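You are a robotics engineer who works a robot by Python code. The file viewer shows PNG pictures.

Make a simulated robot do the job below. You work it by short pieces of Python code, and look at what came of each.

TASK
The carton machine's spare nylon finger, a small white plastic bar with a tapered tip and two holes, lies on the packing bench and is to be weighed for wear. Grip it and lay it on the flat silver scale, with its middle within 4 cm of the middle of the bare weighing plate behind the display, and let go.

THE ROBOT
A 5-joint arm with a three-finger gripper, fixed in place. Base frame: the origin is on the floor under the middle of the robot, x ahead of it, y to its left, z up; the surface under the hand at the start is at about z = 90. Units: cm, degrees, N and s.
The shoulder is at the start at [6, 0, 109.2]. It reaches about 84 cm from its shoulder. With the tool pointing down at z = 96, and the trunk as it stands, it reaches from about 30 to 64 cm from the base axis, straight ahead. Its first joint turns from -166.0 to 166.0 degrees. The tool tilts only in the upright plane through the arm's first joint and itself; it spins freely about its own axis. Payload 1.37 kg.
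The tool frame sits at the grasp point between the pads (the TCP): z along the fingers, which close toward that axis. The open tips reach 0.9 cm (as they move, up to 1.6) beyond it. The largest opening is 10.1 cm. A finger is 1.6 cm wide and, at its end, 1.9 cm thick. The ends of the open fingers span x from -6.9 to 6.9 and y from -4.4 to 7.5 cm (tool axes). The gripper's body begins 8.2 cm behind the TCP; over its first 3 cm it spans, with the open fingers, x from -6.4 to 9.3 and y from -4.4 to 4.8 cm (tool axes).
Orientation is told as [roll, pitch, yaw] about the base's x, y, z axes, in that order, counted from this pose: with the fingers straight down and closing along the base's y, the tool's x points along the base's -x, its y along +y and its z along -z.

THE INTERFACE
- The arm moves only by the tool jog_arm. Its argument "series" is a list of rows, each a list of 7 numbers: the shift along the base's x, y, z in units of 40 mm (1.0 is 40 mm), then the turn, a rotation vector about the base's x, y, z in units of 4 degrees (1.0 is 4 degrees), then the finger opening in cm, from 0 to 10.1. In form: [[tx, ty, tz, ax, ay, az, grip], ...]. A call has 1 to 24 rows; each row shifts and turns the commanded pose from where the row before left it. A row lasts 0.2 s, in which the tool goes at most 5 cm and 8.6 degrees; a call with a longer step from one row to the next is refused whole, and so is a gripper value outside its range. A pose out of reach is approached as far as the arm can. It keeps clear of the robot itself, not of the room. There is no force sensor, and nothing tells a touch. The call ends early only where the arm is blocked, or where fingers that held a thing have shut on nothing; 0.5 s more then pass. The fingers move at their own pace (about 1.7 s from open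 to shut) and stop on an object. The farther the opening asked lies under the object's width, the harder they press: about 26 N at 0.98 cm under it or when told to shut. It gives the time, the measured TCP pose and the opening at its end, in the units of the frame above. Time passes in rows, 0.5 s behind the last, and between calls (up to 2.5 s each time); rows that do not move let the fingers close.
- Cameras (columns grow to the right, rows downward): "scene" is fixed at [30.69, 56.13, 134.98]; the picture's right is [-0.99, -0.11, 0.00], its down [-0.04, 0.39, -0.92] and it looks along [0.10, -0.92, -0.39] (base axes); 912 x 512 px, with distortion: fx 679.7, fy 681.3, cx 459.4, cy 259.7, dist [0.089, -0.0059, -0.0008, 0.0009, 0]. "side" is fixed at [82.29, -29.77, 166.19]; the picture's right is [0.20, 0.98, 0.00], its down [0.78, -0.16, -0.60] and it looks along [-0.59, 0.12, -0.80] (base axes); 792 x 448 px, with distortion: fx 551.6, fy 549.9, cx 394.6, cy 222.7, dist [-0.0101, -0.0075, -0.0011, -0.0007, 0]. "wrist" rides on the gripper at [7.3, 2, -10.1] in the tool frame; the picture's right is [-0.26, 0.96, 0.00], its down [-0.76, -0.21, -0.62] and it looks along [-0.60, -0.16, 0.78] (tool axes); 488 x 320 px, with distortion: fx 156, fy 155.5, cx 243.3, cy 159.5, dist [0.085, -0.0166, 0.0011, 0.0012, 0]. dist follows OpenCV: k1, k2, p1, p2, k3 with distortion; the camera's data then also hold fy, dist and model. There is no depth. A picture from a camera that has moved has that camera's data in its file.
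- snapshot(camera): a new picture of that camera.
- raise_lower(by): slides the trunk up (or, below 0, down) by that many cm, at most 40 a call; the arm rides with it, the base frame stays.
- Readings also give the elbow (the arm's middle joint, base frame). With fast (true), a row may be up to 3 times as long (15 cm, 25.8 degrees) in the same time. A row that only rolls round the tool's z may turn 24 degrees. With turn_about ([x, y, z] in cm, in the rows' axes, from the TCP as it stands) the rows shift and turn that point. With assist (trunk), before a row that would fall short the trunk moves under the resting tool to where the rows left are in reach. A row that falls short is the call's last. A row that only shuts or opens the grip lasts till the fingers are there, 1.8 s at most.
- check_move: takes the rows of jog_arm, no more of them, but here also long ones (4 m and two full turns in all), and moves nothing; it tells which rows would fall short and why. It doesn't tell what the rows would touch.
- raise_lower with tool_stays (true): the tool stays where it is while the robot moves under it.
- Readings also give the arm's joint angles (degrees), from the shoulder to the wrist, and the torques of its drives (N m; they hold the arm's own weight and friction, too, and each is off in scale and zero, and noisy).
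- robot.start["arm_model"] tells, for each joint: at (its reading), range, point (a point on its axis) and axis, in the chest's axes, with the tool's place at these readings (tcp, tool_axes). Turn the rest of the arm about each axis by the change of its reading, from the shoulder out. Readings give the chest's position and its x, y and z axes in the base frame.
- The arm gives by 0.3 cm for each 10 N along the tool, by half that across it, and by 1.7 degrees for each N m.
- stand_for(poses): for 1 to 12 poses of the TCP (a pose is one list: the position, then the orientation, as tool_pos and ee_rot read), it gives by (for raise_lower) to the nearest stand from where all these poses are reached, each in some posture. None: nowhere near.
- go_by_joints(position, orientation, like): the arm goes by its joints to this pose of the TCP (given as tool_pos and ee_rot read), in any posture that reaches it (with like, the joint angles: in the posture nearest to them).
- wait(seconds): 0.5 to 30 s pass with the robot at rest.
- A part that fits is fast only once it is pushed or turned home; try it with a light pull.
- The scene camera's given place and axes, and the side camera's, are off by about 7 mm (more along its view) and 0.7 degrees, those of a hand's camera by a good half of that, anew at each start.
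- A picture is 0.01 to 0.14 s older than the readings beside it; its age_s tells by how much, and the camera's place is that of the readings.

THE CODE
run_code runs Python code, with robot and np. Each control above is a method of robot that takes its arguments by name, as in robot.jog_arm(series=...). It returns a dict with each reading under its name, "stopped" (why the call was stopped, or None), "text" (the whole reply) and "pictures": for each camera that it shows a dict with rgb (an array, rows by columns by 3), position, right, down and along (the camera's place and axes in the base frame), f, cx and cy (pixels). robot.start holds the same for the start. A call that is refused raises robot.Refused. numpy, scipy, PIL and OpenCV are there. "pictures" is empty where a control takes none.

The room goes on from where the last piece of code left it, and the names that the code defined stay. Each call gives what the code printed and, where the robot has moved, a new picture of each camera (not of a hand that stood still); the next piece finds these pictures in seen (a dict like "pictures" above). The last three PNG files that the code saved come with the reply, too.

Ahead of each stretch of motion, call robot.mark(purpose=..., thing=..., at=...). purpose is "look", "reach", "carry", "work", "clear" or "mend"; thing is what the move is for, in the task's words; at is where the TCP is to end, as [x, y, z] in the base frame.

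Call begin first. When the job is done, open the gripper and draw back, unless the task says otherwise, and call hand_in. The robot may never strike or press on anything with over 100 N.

Request:
begin()

```text
The code runs in /workdir/runs/start0.
t: 0.0
tool_pos: [45.53, -15.54, 115.22]
ee_rot: [0.0, 0.1, 0.0]
finger_gap: 9.84
joint angles: [21.5, 22.0, 0.0, 76.3, 0.0, 81.6, -21.5]
joint torques: [0.78, -11.11, -0.64, -4.59, 0.04, -0.1, 0.04]
elbow: [20.73, -5.95, 139.27]
trunk travel left (down, up): [-49.1, 9.9]
chest position: [0.01, 0.15, 109.2]
chest axes: [[1.0, 0.0, 0.0001], [0.0, 1.0, -0.0003], [-0.0001, 0.0003, 1.0]]
at 0 s; pictures: scene, wrist, side
```

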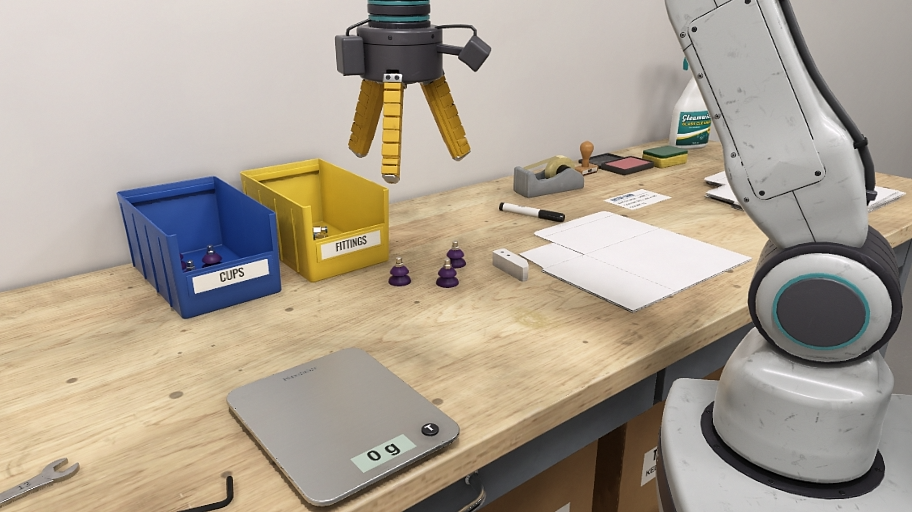

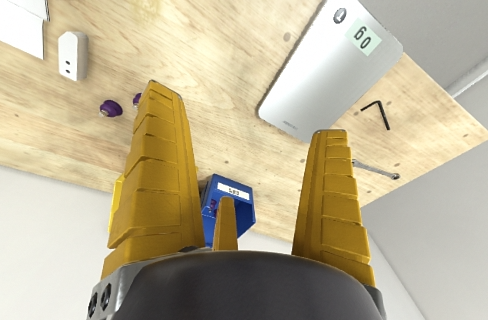

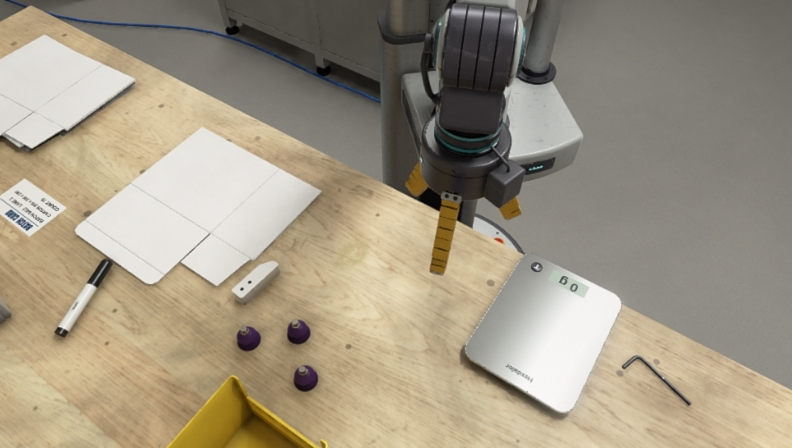

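```python
import cv2, json
from PIL import Image
S=robot.start
print({k:v for k,v in S.items() if k not in('pictures','text')})
P=S['pictures']
for k,p in P.items():
    print(k,{a:b for a,b in p.items() if a!='rgb'})
def crop(p,x0,y0,x1,y1,s,name):
    im=Image.fromarray(p['rgb'][y0:y1,x0:x1]).resize(((x1-x0)*s,(y1-y0)*s),Image.BICUBIC); im.save(name)
crop(P['scene'],470,230,560,300,10,'a.png')
crop(P['side'],215,245,305,320,10,'b.png')
crop(P['wrist'],35,15,115,95,10,'c.png')
```

```text
{'stopped': None, 't': 0.0, 'tool_pos': [45.53, -15.54, 115.22], 'ee_rot': [0.0, 0.1, 0.0], 'finger_gap': 9.84, 'joint angles': [21.5, 22.0, 0.0, 76.3, 0.0, 81.6, -21.5], 'joint torques': [0.78, -11.11, -0.64, -4.59, 0.04, -0.1, 0.04], 'elbow': [20.73, -5.95, 139.27], 'trunk travel left (down, up)': [-49.1, 9.9], 'chest position': [0.01, 0.15, 109.2], 'chest axes': [[1.0, 0.0, 0.0001], [0.0, 1.0, -0.0003], [-0.0001, 0.0003, 1.0]], 'arm_model': {'at': [21.48, 22.04, 0.0, 76.32, 0.0, 81.64, -21.48], 'range': [[-164.0, 164.0], [-84.0, 118.0], [0.0, 0.0], [2.0, 147.0], [0.0, 0.0], [-115.0, 115.0], [-172.0, 172.0]], 'point': [[6.01, -0.03, -15.63], [6.01, -0.03, 0.01], [9.55, -1.43, 9.4], [20.83, -5.87, 30.0], [29.06, -9.11, 32.23], [45.54, -15.6, 29.63], [45.54, -15.59, 22.63]], 'axis': [[-0.0001, 0.0003, -1.0], [0.3662, 0.9305, 0.0002], [0.0, 0.0, 0.0], [0.3662, 0.9305, 0.0002], [0.0, 0.0, 0.0], [0.3662, 0.9305, 0.0002], [-0.0002, 0.0003, -1.0]], 'slides': [False, False, False, False, False, False, False], 'tcp': [45.54, -15.59, 6.14], 'tool_axes': [[-1.0, 0.0001, 0.0002], [0.0001, 1.0, 0.0003], [-0.0002, 0.0003, -1.0]]}}
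scene {'position': array([ 30.69,  56.13, 134.98]), 'right': array([-0.994 , -0.1093,  0.    ]), 'down': array([-0.0424,  0.3858, -0.9216]), 'along': array([ 0.1007, -0.9161, -0.3881]), 'f': 679.7, 'cx': 459.4, 'cy': 259.7, 'fy': 681.3, 'dist': array([ 0.089 , -0.0059, -0.0008,  0.0009,  0.    ]), 'model': 'radial', 'age_s': 0.064}
wrist {'position': array([ 38.34, -13.65, 125.44]), 'right': array([0.2646, 0.9644, 0.001 ]), 'down': array([ 0.7555, -0.208 ,  0.6212]), 'along': array([ 0.5993, -0.1637, -0.7837]), 'f': 156.0, 'cx': 243.3, 'cy': 159.5, 'fy': 155.5, 'dist': array([ 0.085 , -0.0166,  0.0011,  0.0012,  0.    ]), 'model': 'radial', 'age_s': 0.028}
side {'position': array([ 82.29, -29.77, 166.19]), 'right': array([0.2025, 0.9793, 0.    ]), 'down': array([ 0.7829, -0.1619, -0.6007]), 'along': array([-0.5883,  0.1216, -0.7995]), 'f': 551.6, 'cx': 394.6, 'cy': 222.7, 'fy': 549.9, 'dist': array([-0.0101, -0.0075, -0.0011, -0.0007,  0.    ]), 'model': 'radial', 'age_s': 0.067}
at 0 s; pictures: a.png, b.png, c.png
```

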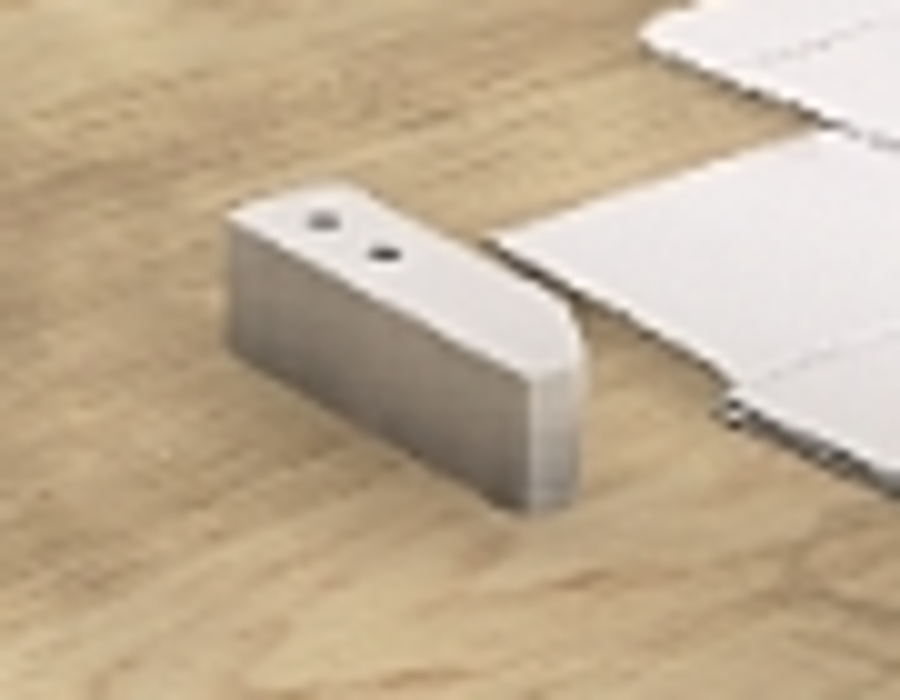

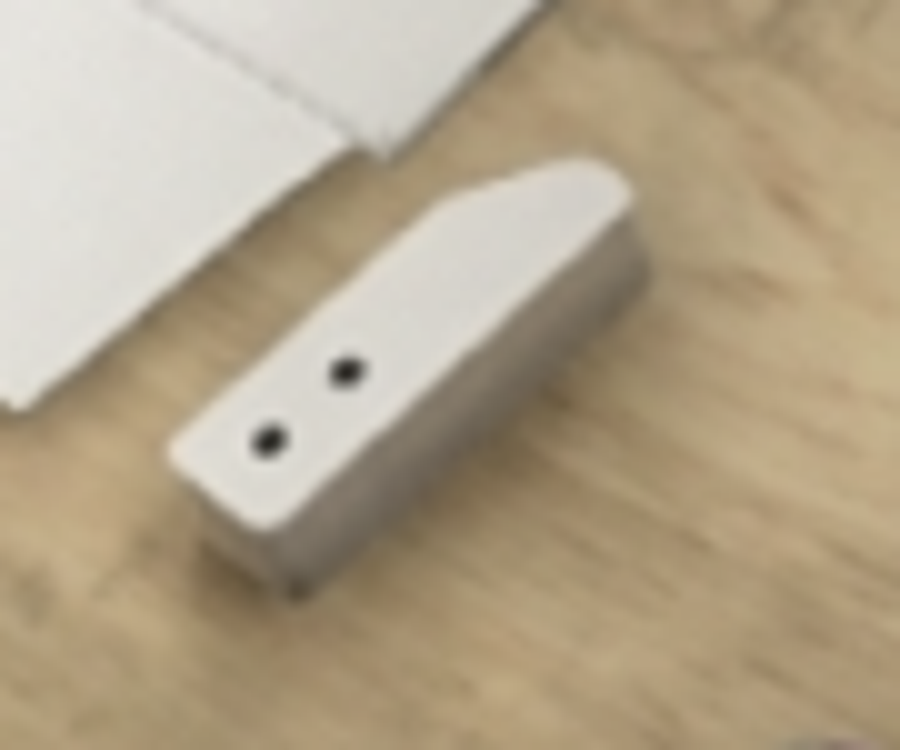

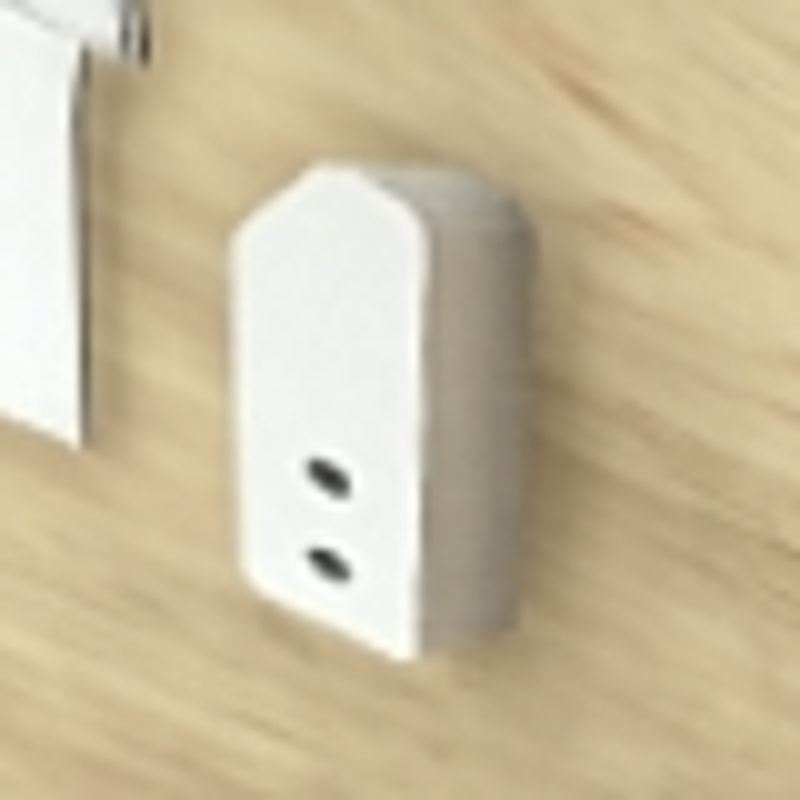

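```python
def Km(p): return np.array([[p['f'],0,p['cx']],[0,p['fy'],p['cy']],[0,0,1]])
def Rm(p): return np.array([p['right'],p['down'],p['along']])
def ray(p,uv):
    n=cv2.undistortPointsIter(np.array([[uv]],float),Km(p),np.array(p['dist']),None,None,(3,100,1e-9))[0,0] if hasattr(cv2,'undistortPointsIter') else cv2.undistortPoints(np.array([[uv]],float),Km(p),np.array(p['dist']))[0,0]
    d=Rm(p).T@np.array([n[0],n[1],1]); return np.array(p['position']),d/np.linalg.norm(d)
def proj(p,X):
    c=(np.atleast_2d(X)-p['position'])@Rm(p).T
    return cv2.projectPoints(c.astype(float),np.zeros(3),np.zeros(3),Km(p),np.array(p['dist']))[0][:,0]
def onz(p,uv,z):
    o,d=ray(p,uv); return o+d*(z-o[2])/d[2]
def tri(obs):
    A=np.zeros((3,3));b=np.zeros(3);rs=[ray(p,uv) for p,uv in obs]
    for o,d in rs:
        M=np.eye(3)-np.outer(d,d);A+=M;b+=M@o
    X=np.linalg.solve(A,b)
    return X,[round(np.linalg.norm(np.cross(X-o,d)),2) for o,d in rs]
def cp(x0,y0,s,u,v): return (x0+u/s-.5,y0+v/s-.5)
np.set_printoptions(precision=2,suppress=True)
sc=lambda u,v:cp(470,230,10,u,v); sd=lambda u,v:cp(215,245,10,u,v); wr=lambda u,v:cp(35,15,10,u,v)
F={'h1':dict(scene=sc(322,221),side=sd(269,441),wrist=wr(329,565)),
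'h2':dict(scene=sc(384,254),side=sd(347,372),wrist=wr(329,478)),
'c1':dict(scene=sc(226,216),side=sd(262,535),wrist=wr(415,665)),
'c2':dict(scene=sc(340,181),side=sd(165,455),wrist=wr(241,585)),
'c1b':dict(scene=sc(230,350),side=sd(298,600),wrist=wr(515,635))}
for k,f in F.items():
    print(k,tri([(P[c],uv) for c,uv in f.items()]),tri([(P[c],uv) for c,uv in f.items() if c!='wrist']))
crop(P['scene'],215,335,475,512,4,'a.png')
crop(P['side'],450,240,640,425,5,'b.png')
crop(P['wrist'],245,0,415,150,6,'c.png')
```

```text
h1 (array([ 35.81, -44.1 ,  93.7 ]), [np.float64(0.98), np.float64(0.6), np.float64(0.39)]) (array([ 35.58, -44.2 ,  93.67]), [np.float64(0.78), np.float64(0.78)])
h2 (array([ 34.79, -42.91,  93.67]), [np.float64(1.0), np.float64(0.61), np.float64(0.41)]) (array([ 34.55, -42.99,  93.63]), [np.float64(0.8), np.float64(0.8)])
c1 (array([ 37.37, -44.27,  93.63]), [np.float64(1.01), np.float64(0.61), np.float64(0.4)]) (array([ 37.14, -44.39,  93.6 ]), [np.float64(0.8), np.float64(0.8)])
c2 (array([ 35.68, -45.69,  93.73]), [np.float64(1.06), np.float64(0.67), np.float64(0.41)]) (array([ 35.43, -45.78,  93.68]), [np.float64(0.86), np.float64(0.86)])
c1b (array([ 37.28, -44.22,  91.37]), [np.float64(1.02), np.float64(0.58), np.float64(0.44)]) (array([ 37.03, -44.35,  91.31]), [np.float64(0.79), np.float64(0.79)])
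at 0 s; pictures: a.png, b.png, c.png
```

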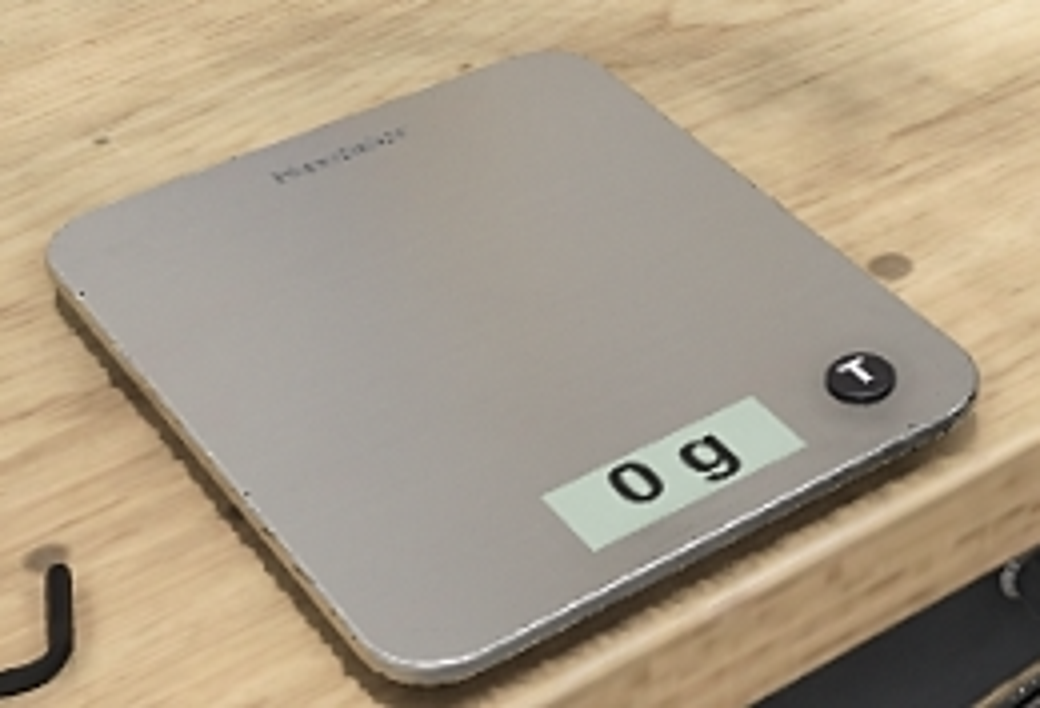

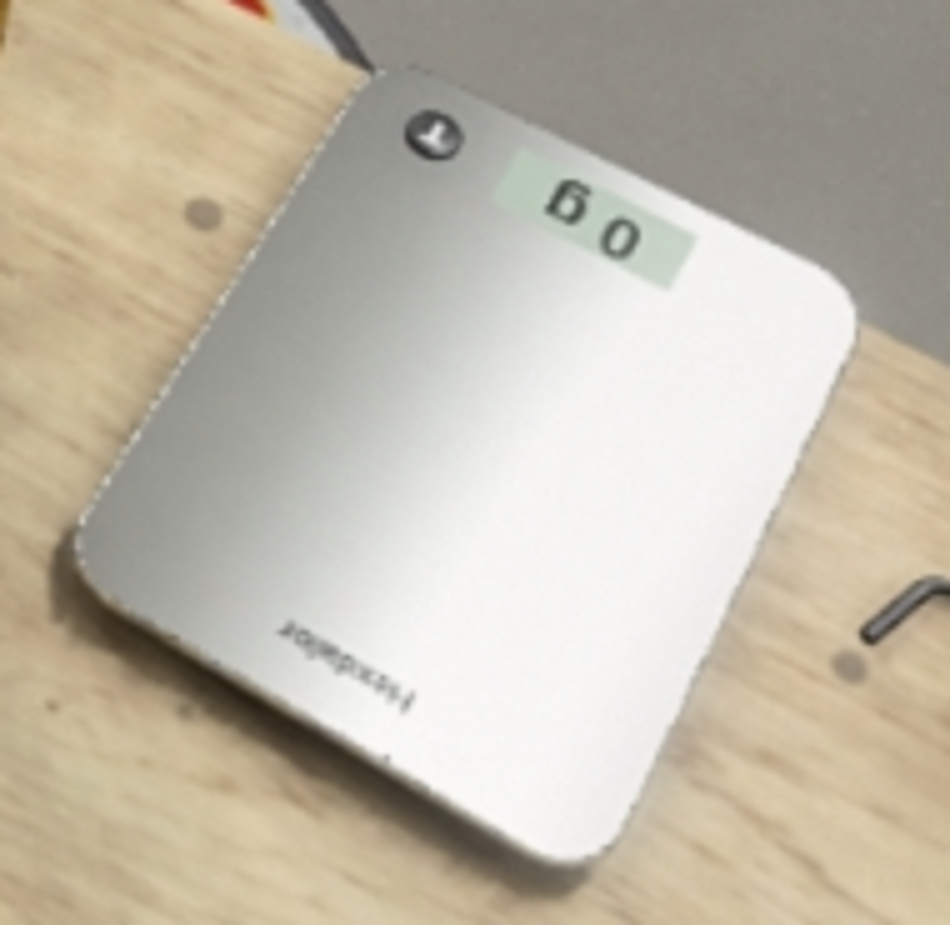

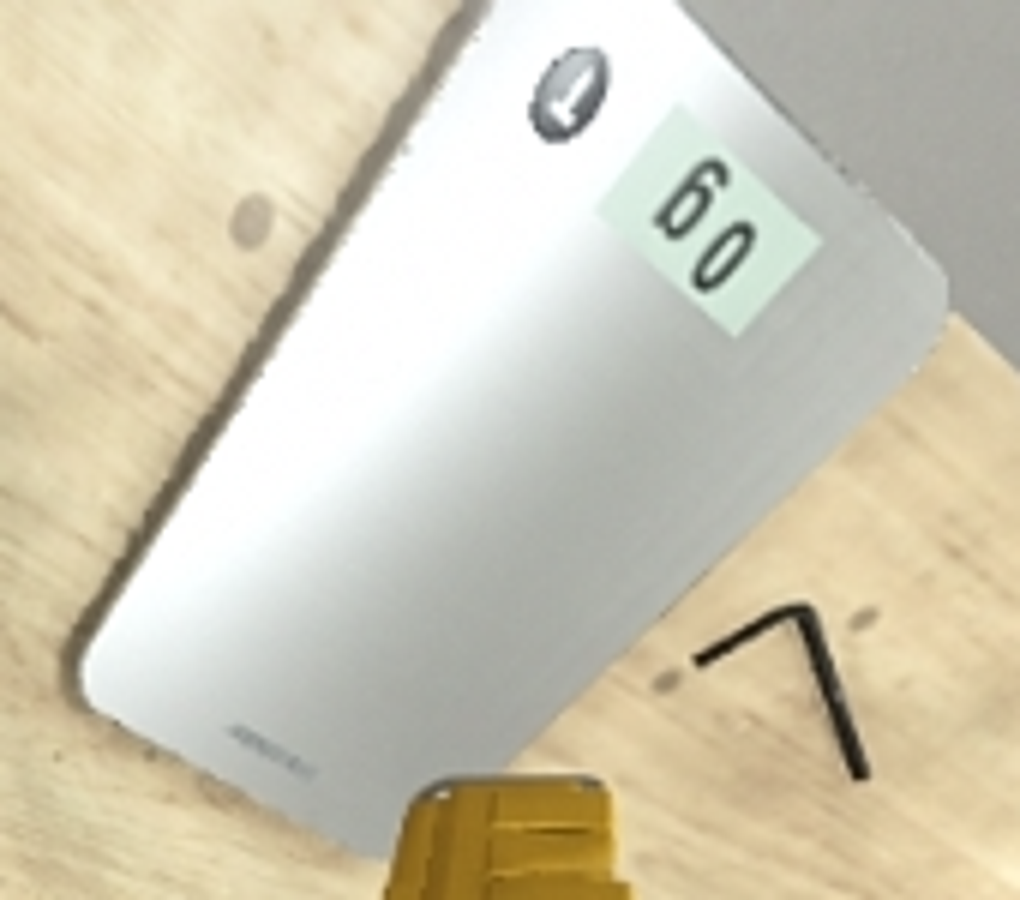

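```python
sc2=lambda u,v:cp(215,335,4,u,v); sd2=lambda u,v:cp(450,240,5,u,v); wr2=lambda u,v:cp(245,0,6,u,v)
F.update({'d1':dict(scene=sc2(541,497),side=sd2(671,292),wrist=wr2(738,339)),
'd2':dict(scene=sc2(594,552),side=sd2(697,237),wrist=wr2(825,240)),
'd3':dict(scene=sc2(807,443),side=sd2(519,149),wrist=wr2(677,101)),
'd4':dict(scene=sc2(753,395),side=sd2(491,202),wrist=wr2(594,209)),
'k1':dict(scene=sc2(889,266),side=sd2(203,214),wrist=wr2(252,221)),
'k2':dict(scene=sc2(45,558),side=sd2(849,665),wrist=wr2(667,682)),
'k3':dict(scene=sc2(101,141),side=sd2(53,706))})
del F['k3']
for k,f in F.items():
    print(k,tri([(P[c],uv) for c,uv in f.items()]),tri([(P[c],uv) for c,uv in f.items() if c!='wrist']))
crop(P['scene'],320,0,510,200,5,'a.png')
crop(P['side'],390,110,550,290,6,'b.png')
crop(P['wrist'],0,0,488,320,3,'c.png')
for c in P: print(c,proj(P[c],np.array([S['tool_pos'],np.array(S['tool_pos'])+[0,0,8.2]])))
```

```text
h1 (array([ 35.81, -44.1 ,  93.7 ]), [np.float64(0.98), np.float64(0.6), np.float64(0.39)]) (array([ 35.58, -44.2 ,  93.67]), [np.float64(0.78), np.float64(0.78)])
h2 (array([ 34.79, -42.91,  93.67]), [np.float64(1.0), np.float64(0.61), np.float64(0.41)]) (array([ 34.55, -42.99,  93.63]), [np.float64(0.8), np.float64(0.8)])
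c1 (array([ 37.37, -44.27,  93.63]), [np.float64(1.01), np.float64(0.61), np.float64(0.4)]) (array([ 37.14, -44.39,  93.6 ]), [np.float64(0.8), np.float64(0.8)])
c2 (array([ 35.68, -45.69,  93.73]), [np.float64(1.06), np.float64(0.67), np.float64(0.41)]) (array([ 35.43, -45.78,  93.68]), [np.float64(0.86), np.float64(0.86)])
c1b (array([ 37.28, -44.22,  91.37]), [np.float64(1.02), np.float64(0.58), np.float64(0.44)]) (array([ 37.03, -44.35,  91.31]), [np.float64(0.79), np.float64(0.79)])
d1 (array([47.36,  5.89, 92.72]), [np.float64(0.85), np.float64(0.94), np.float64(0.35)]) (array([47.28,  6.16, 92.9 ]), [np.float64(0.86), np.float64(0.86)])
d2 (array([45.67,  7.54, 92.63]), [np.float64(0.83), np.float64(0.92), np.float64(0.32)]) (array([45.61,  7.78, 92.82]), [np.float64(0.85), np.float64(0.85)])
d3 (array([41.52,  3.35, 92.68]), [np.float64(0.89), np.float64(0.93), np.float64(0.36)]) (array([41.43,  3.63, 92.86]), [np.float64(0.88), np.float64(0.88)])
d4 (array([43.15,  1.73, 92.72]), [np.float64(0.9), np.float64(0.98), np.float64(0.36)]) (array([43.08,  2.03, 92.9 ]), [np.float64(0.91), np.float64(0.91)])
k1 (array([40.88, -6.51, 91.06]), [np.float64(0.83), np.float64(0.88), np.float64(0.34)]) (array([40.8 , -6.23, 91.16]), [np.float64(0.82), np.float64(0.82)])
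k2 (array([58.92,  6.88, 90.9 ]), [np.float64(0.68), np.float64(0.93), np.float64(0.34)]) (array([58.95,  7.06, 91.14]), [np.float64(0.78), np.float64(0.78)])
scene [[396.42 167.78]
 [393.39  90.96]]
wrist [[244.16 153.05]
 [245.44 279.11]]
side [[450.44 218.7 ]
 [456.8  171.18]]
at 0 s; pictures: a.png, b.png, c.png
```

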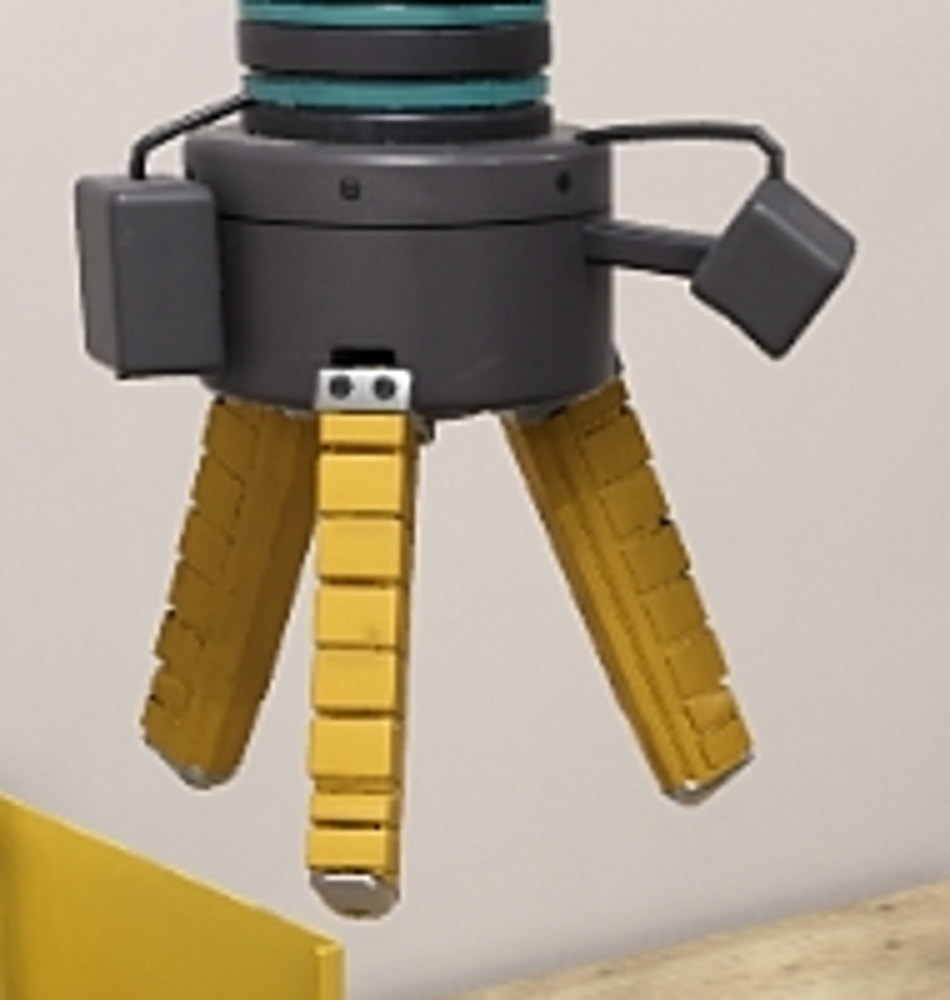

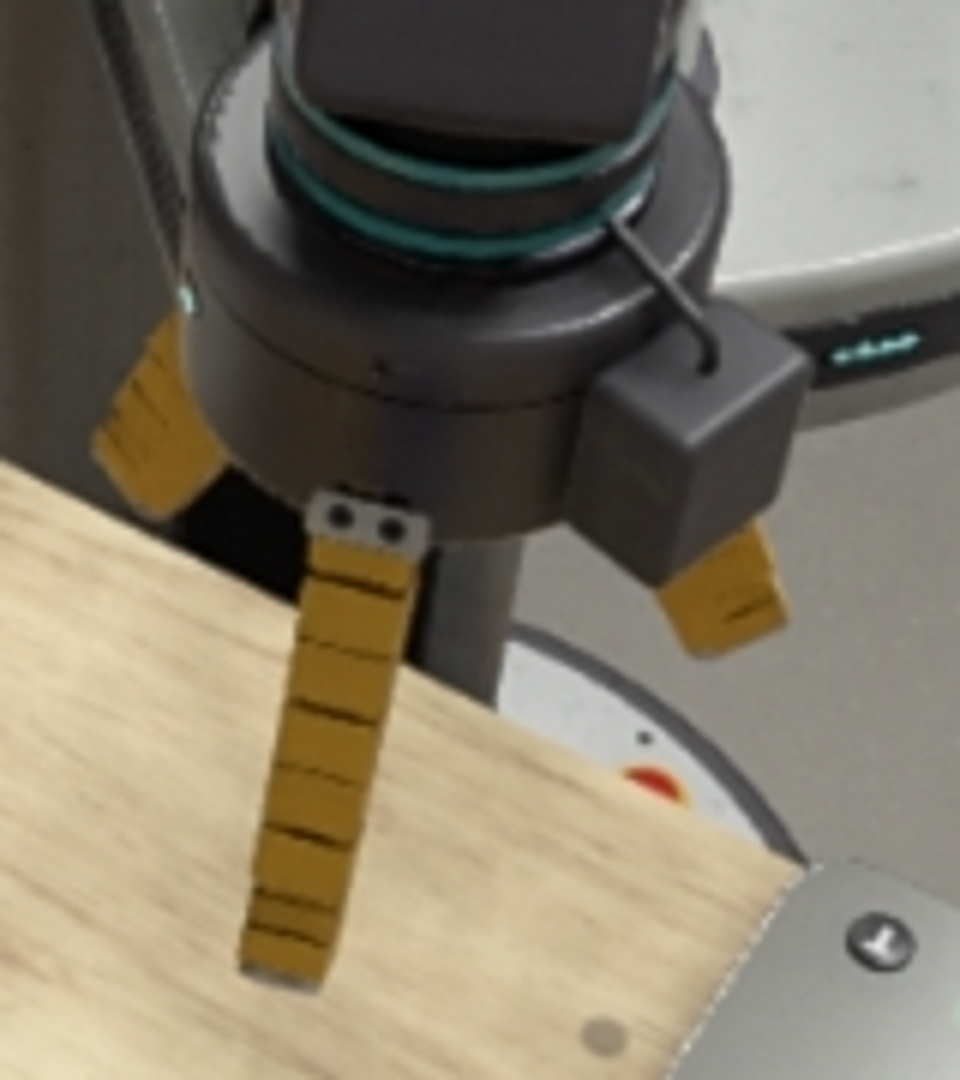

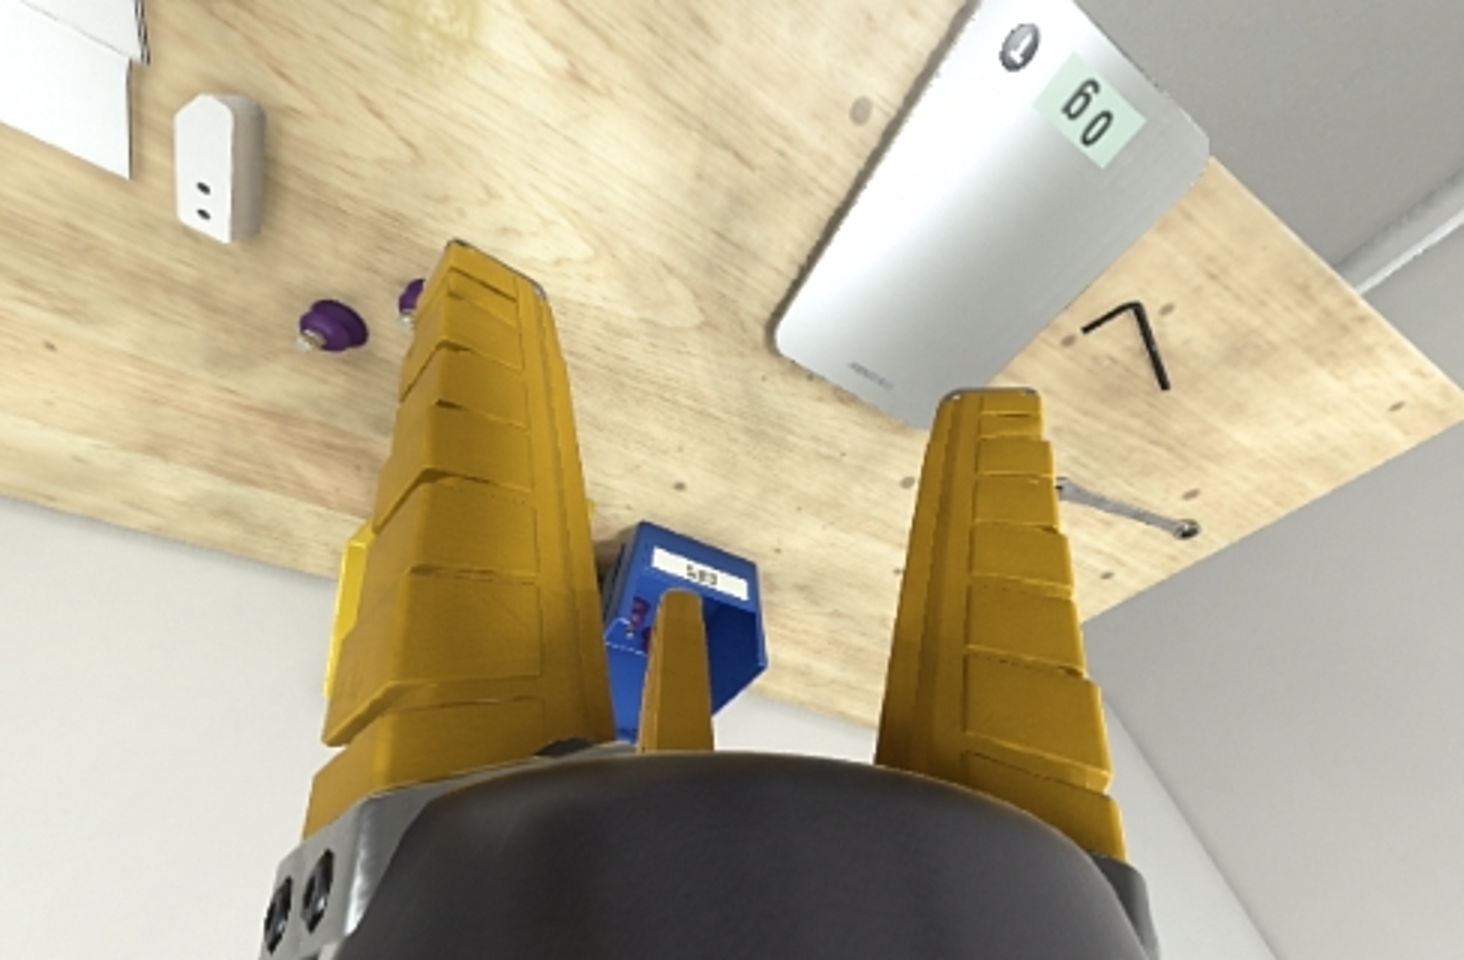

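```python
from scipy.optimize import least_squares
from scipy.spatial.transform import Rotation as Ro
sc3=lambda u,v:cp(320,0,5,u,v); sd3=lambda u,v:cp(390,110,6,u,v); wr3=lambda u,v:cp(0,0,3,u,v)
F['pc']=dict(scene=sc(487,238),side=sd(20,410),wrist=wr(83,448))
def toolR(rot): return Ro.from_euler('xyz',rot,degrees=True).as_matrix()@np.diag([-1,1,-1])
def adj(p,x):
    q=dict(p);R=Rm(p);R2=Ro.from_rotvec(np.radians(x[3:6])).as_matrix()@R
    q['position']=np.array(p['position'])+R.T@x[:3];q['right'],q['down'],q['along']=R2;return q
T0=np.array(S['tool_pos']);R0=toolR(S['ee_rot'])
def fp(ang,r,s,z,T=T0,R=R0):
    a=np.radians(ang);e=np.array([np.cos(a),np.sin(a),0]);t=np.array([-np.sin(a),np.cos(a),0])
    return T+R@(e*r+t*s+[0,0,z])
names=list(F);cams=['scene','side','wrist']
X0=np.array([tri([(P[c],uv) for c,uv in F[k].items()])[0] for k in names])
def axd(p,uv,T=T0,R=R0):
    o,d=ray(p,uv);n=np.cross(d,R[:,2]);n/=np.linalg.norm(n);return abs(n@(o-T))
def res(x):
    Q={c:adj(P[c],x[6*i:6*i+6]) for i,c in enumerate(cams)}
    g=x[18:25];X=x[25:25+3*len(names)].reshape(-1,3);r=[]
    for i,c in enumerate(cams):
        k=.55 if c=='wrist' else 1
        r+=list(x[6*i:6*i+6]/(k*np.array([.45,.45,.7,.45,.45,.45])))
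    for k,Xk in zip(names,X):
        for c,uv in F[k].items(): r+=list((proj(Q[c],Xk)[0]-uv)/(0.3 if k[0] in 'hdk' else .8))
    D=dict(zip(names,X))
    for a,b in [('k1','k2'),('k1','c1b'),('d1','d3'),('d2','d4'),('h1','h2')]: r.append((D[a][2]-D[b][2])/.1)
    # screws
    for c,ang,u1,u2,sg in [('scene',90,sc3(341,387),sc3(385,387),.5),('side',210,sd3(341,516),sd3(392,528),.5),('wrist',-30,wr3(277,915),wr3(318,888),2.5)]:
        pr=proj(Q[c],np.array([fp(ang,g[0],g[1],g[2]),fp(ang,g[0],-g[1],g[2])]));pr=pr[np.argsort(pr[:,0])]
        r+=list((pr-np.array([u1,u2])).ravel()/sg)
    for c,ang,u in [('scene',90,sc3(350,872)),('side',210,sd3(281,976))]:
        r+=list((proj(Q[c],fp(ang,g[3],0,g[4]))[0]-u)/1)
    r.append((g[3]-7.35)/.2)
    for c,u in [('scene',sc3(185,160)),('scene',sc3(612,160)),('scene',sc3(614,330)),('side',sd3(190,200)),('side',sd3(731,190))]:
        r.append((axd(Q[c],u)-g[5])/.08)
    for c,u in [('scene',sc3(239,45)),('scene',sc3(552,45))]: r.append((axd(Q[c],u)-g[6])/.08)
    return np.array(r)
x0=np.r_[np.zeros(18),4.7,.45,-8.7,7.3,0,4.4,3.2,X0.ravel()]
so=least_squares(res,x0);x=so.x
print(so.cost,len(so.fun),x[:18].reshape(3,6),x[18:25]);print(so.fun[-24:])
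cov=np.linalg.inv(so.jac.T@so.jac);sdv=np.sqrt(np.diag(cov))
for k,X,s_ in zip(names,x[25:].reshape(-1,3),sdv[25:].reshape(-1,3)):print(k,X,s_)
Q={c:adj(P[c],x[6*i:6*i+6]) for i,c in enumerate(cams)}
D=dict(zip(names,x[25:].reshape(-1,3)))
```

```text
15.162979769314715 119 [[-0.61  0.16  0.15  0.38  0.13  0.3 ]
 [ 0.04 -0.05  0.44 -0.25  0.37  0.4 ]
 [ 0.29 -0.19 -0.64  0.13 -0.09 -0.02]] [ 4.37  0.43 -9.55  7.53 -0.68  4.28  3.1 ]
[ 0.29 -0.61  0.1  -0.19  0.08 -0.11  0.26  0.3   0.05 -0.5  -0.13 -0.17
 -0.21  0.46 -0.26 -0.93  0.91  0.    0.14  0.3  -0.13 -0.32 -0.17  0.17]
h1 [ 35.78 -44.31  93.18] [0.15 0.29 0.38]
h2 [ 34.75 -43.11  93.17] [0.15 0.28 0.38]
c1 [ 37.36 -44.47  93.11] [0.16 0.31 0.4 ]
c2 [ 35.66 -45.91  93.22] [0.17 0.32 0.4 ]
c1b [ 37.27 -44.4   90.82] [0.17 0.31 0.38]
d1 [47.11  6.26 92.62] [0.12 0.21 0.35]
d2 [45.42  7.9  92.58] [0.12 0.22 0.35]
d3 [41.3   3.66 92.6 ] [0.12 0.2  0.35]
d4 [42.93  2.06 92.61] [0.12 0.19 0.35]
k1 [40.72 -6.23 90.81] [0.12 0.16 0.37]
k2 [58.67  7.37 90.82] [0.16 0.22 0.36]
pc [ 33.25 -48.49  91.26] [0.19 0.35 0.42]
at 0 s; pictures: none, as the robot has not moved
```

```python
zt=93.17
out=[onz(Q['side'],sd(*u),zt) for u in [(262,535),(165,455),(442,203),(575,155),(615,165),(637,200)]]
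ax=D['h2']-D['h1'];ax=out[5]-out[0];ax[2]=0;ax/=np.linalg.norm(ax);nx=np.array([ax[1],-ax[0],0])
print('axis',ax,np.degrees(np.arctan2(ax[1],ax[0])),nx, np.degrees(np.arctan2(*(out[2]-out[1])[[1,0]])))
for o in out+[D['h1'],D['h2']]: print(o,(o-out[0])@ax,(o-out[0])@nx)
cups=[tri([(Q['scene'],a),(Q['side'],b)]) for a,b in [((455,242),(243,329)),((447,260),(294,324)),((399,259),(302,369))]]
for c in cups: print('cup',c,(c[0]-out[0])@ax,(c[0]-out[0])@nx)
for u in [sd(20,410),sd(350,145),sd(385,160),(321,191)]:
    o=onz(Q['side'],u,91.2);print('carton',o,(o-out[0])@ax,(o-out[0])@nx)
def rect(p,x0,x1,y0,y1,z,s):
    xs=np.arange(x1,x0,-1/s);ys=np.arange(y1,y0,-1/s)
    G=np.stack(np.meshgrid(xs,ys,indexing='ij'),-1).reshape(-1,2)
    uv=proj(p,np.c_[G,np.full(len(G),z)]).reshape(len(xs),len(ys),2).astype(np.float32)
    im=cv2.remap(np.ascontiguousarray(p['rgb']),uv[...,0],uv[...,1],cv2.INTER_CUBIC)
    return im
Image.fromarray(np.hstack([rect(Q[c],33,66,-16,17,92.6,16) for c in cams])).save('a.png')
Image.fromarray(np.hstack([rect(Q[c],24,50,-54,-28,93.17,20) for c in cams])).save('b.png')
```

```text
axis [-0.64  0.77  0.  ] 129.7420680148894 [0.77 0.64 0.  ] 131.06540000903848
[ 37.39 -44.47  93.17] 0.0 0.0
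[ 35.7  -45.88  93.17] -0.0023768054092542304 -2.1936441231222523
[ 31.92 -41.54  93.17] 5.751955871326337 -2.3265727077472618
[ 31.41 -39.44  93.17] 7.6880037428607455 -1.372631989642074
[ 31.73 -38.83  93.17] 7.954891044696445 -0.7462994385834788
[ 32.45 -38.54  93.17] 7.717467055233948 1.3792456675492565e-17
[ 35.78 -44.31  93.18] 1.1518480563221913 -1.127353572729513
[ 34.75 -43.11  93.17] 2.733809365485446 -1.1481640399510682
cup (array([ 43.32, -44.04,  94.54]), [np.float64(0.05), np.float64(0.05)]) -3.4584418809658404 4.838134207995527
cup (array([ 43.75, -36.92,  94.39]), [np.float64(0.14), np.float64(0.14)]) 1.7400975262322598 9.720111353313484
cup (array([ 50.87, -36.39,  94.46]), [np.float64(0.03), np.float64(0.03)]) -2.4067107006084805 15.537070494066938
carton [ 33.18 -48.53  91.2 ] -0.43524769456014195 -5.825872562609121
carton [ 29.15 -43.27  91.2 ] 6.193793118898013 -5.56587934220879
carton [ 29.55 -42.73  91.2 ] 6.354653982066238 -4.907737754008127
carton [ 16.94 -30.25  91.2 ] 24.004609804423666 -6.6274900806307855
at 0 s; pictures: a.png, b.png
```

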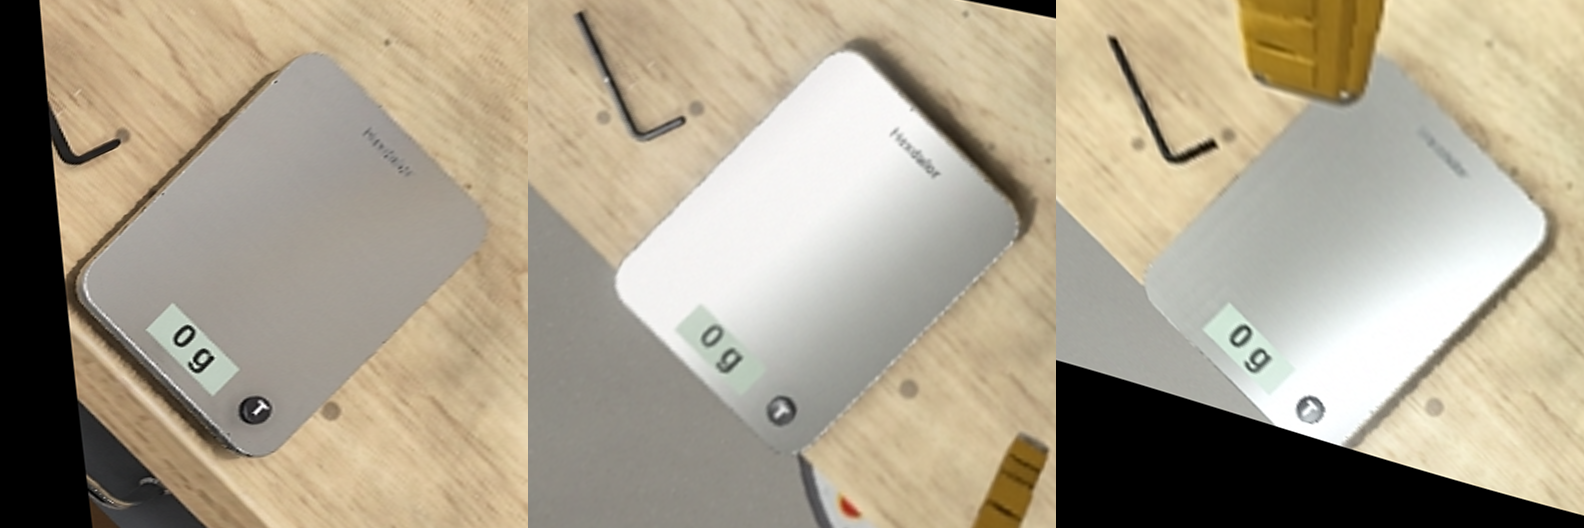

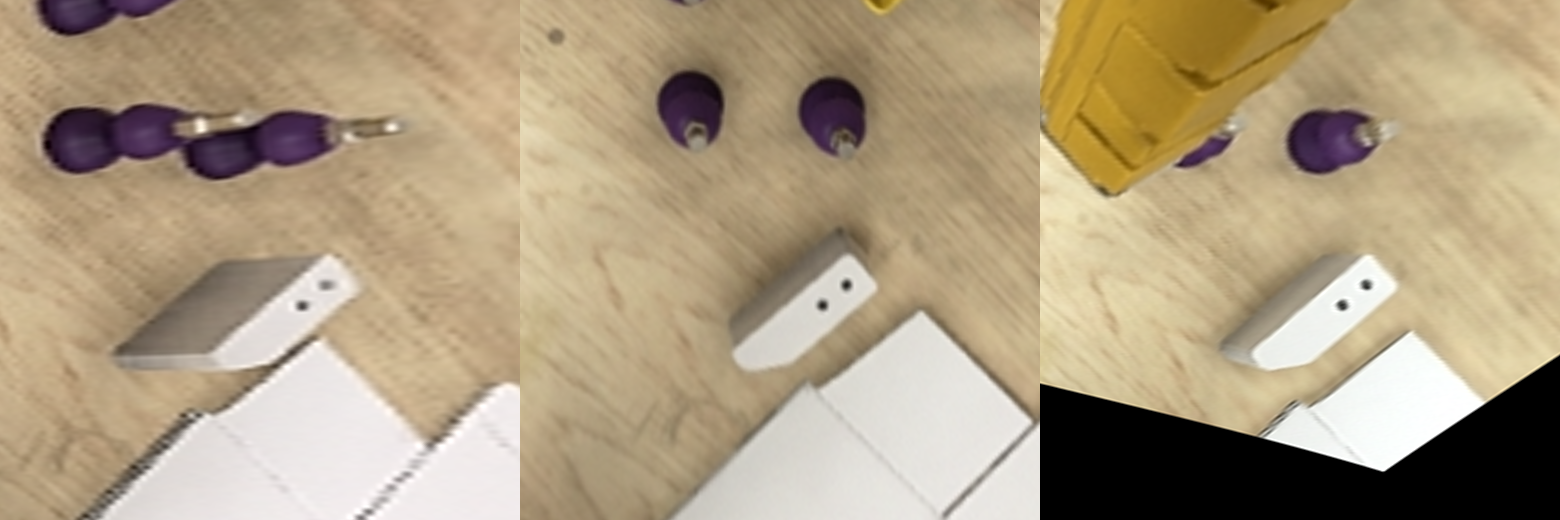

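```python
a=np.radians(130.3);ax=np.array([np.cos(a),np.sin(a),0]);nx=np.array([ax[1],-ax[0],0])
G=out[0]+3.6*ax-1.89*nx;G[2]=92.8
def bez(ctrl,n):
    from math import comb
    c=np.array(ctrl,float);k=len(c)-1;t=np.linspace(0,1,400)[:,None]
    B=sum(comb(k,i)*t**i*(1-t)**(k-i)*c[i] for i in range(k+1))
    L=np.r_[0,np.cumsum(np.linalg.norm(np.diff(B,axis=0),axis=1))]
    u=np.linspace(0,1,n+1);s=3*u**2-2*u**3
    return np.c_[[np.interp(s*L[-1],L,B[:,j]) for j in range(3)]].T,s
def rows(ctrl,n,dyaw,g0,g1):
    p,s=bez(ctrl,n)
    return [[*map(float,(p[i+1]-p[i])/4),0,0,float(dyaw*(s[i+1]-s[i])/4),float(g1)] for i in range(n)]
H=G+[0,0,5.5]
rw=rows([T0,[H[0],H[1],110],H],13,-49.7,9.84,7.5)
print(G,robot.check_move(series=rw)['text'])
```

```text
[ 33.62 -42.95  92.8 ] every row is in reach
at 0 s; pictures: scene, wrist, side
```

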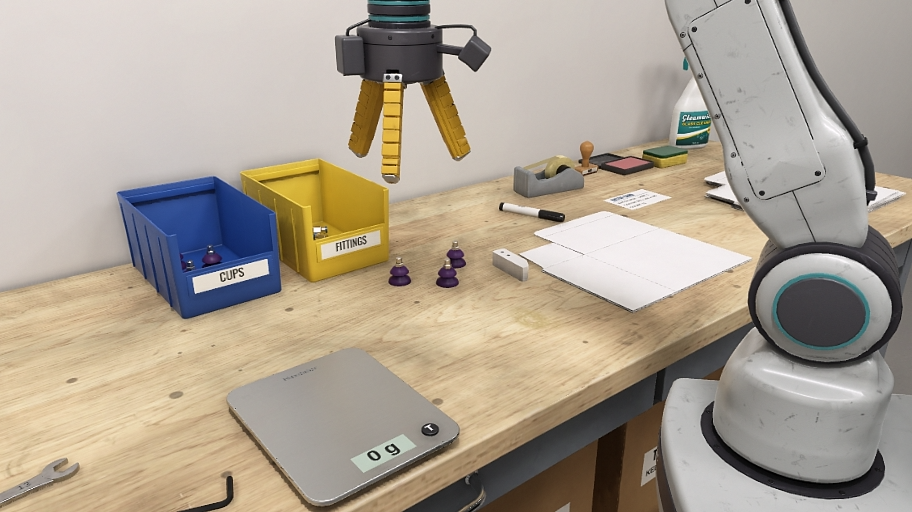

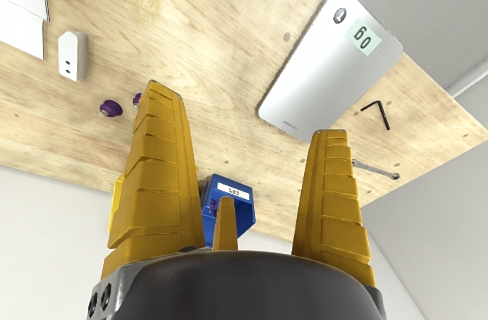

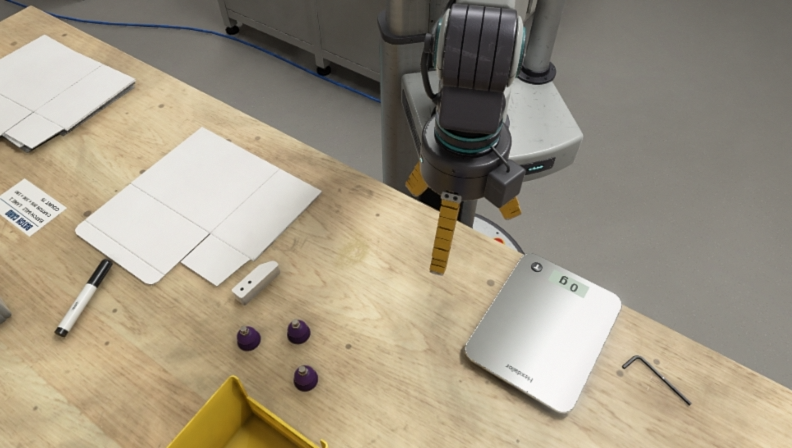

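```python
robot.mark(purpose='reach',thing='nylon finger',at=[float(v) for v in G])
r1=robot.jog_arm(series=rw);print(r1['text'])
```

```text
t: 3.6
tool_pos: [33.4, -42.86, 98.24]
ee_rot: [0.1, 0.2, -49.6]
finger_gap: 7.36
joint angles: [57.2, 44.4, 0.0, 73.1, 0.0, 62.7, -7.6]
joint torques: [0.34, -15.71, -0.7, -4.51, -0.03, -0.19, 0.1]
elbow: [20.47, -21.81, 130.99]
joints allow a turn about the tool's z of: [180.0, -160.0]
trunk travel left (down, up): [-49.1, 9.9]
chest position: [0.05, -0.02, 109.12]
chest axes: [[1.0, 0.0, 0.0003], [0.0, 1.0, 0.0005], [-0.0003, -0.0005, 1.0]]
at 4 s; pictures: scene, wrist, side
```

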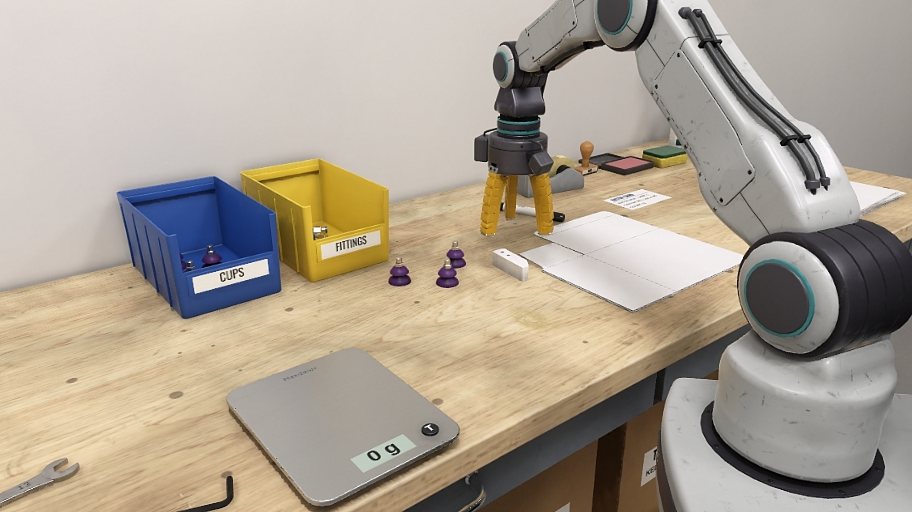

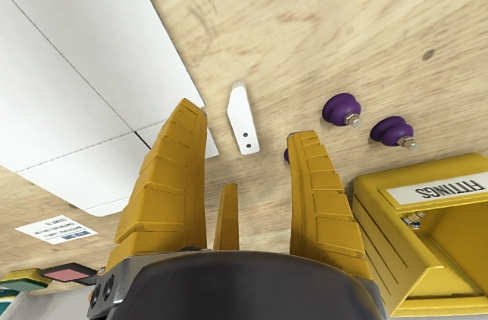

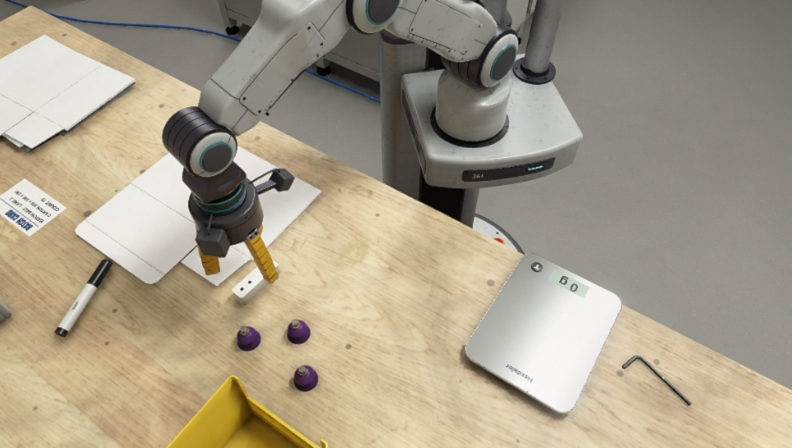

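```python
P1=dict(seen)
crop(P1['wrist'],200,70,290,170,10,'c.png')
crop(P1['scene'],460,110,570,290,6,'a.png')
crop(P1['side'],175,160,305,315,7,'b.png')
W1=adj(P1['wrist'],x[12:18])
for k in ['h1','h2','c1','c2','pc']: print(k,(proj(W1,D[k])[0]+.5-[200,70])*10)
T1=np.array(r1['tool_pos']);R1=toolR(r1['ee_rot']);g=x[18:25]
print((proj(Q['side'],np.array([fp(90,g[0],s_*g[1],g[2],T1,R1) for s_ in(1,-1)]))+.5-[175,160])*7)
print((proj(Q['scene'],np.array([fp(90,g[0],s_*g[1],g[2],T1,R1) for s_ in(1,-1)]))+.5-[460,110])*6)
```

```text
h1 [520.36 749.31]
h2 [487.71 634.48]
c1 [629.54 801.73]
c2 [453.37 845.39]
pc [215.5  838.44]
[[509.09 527.01]
 [543.58 497.7 ]]
[[211.42 355.11]
 [232.77 363.13]]
at 4 s; pictures: c.png, a.png, b.png
```

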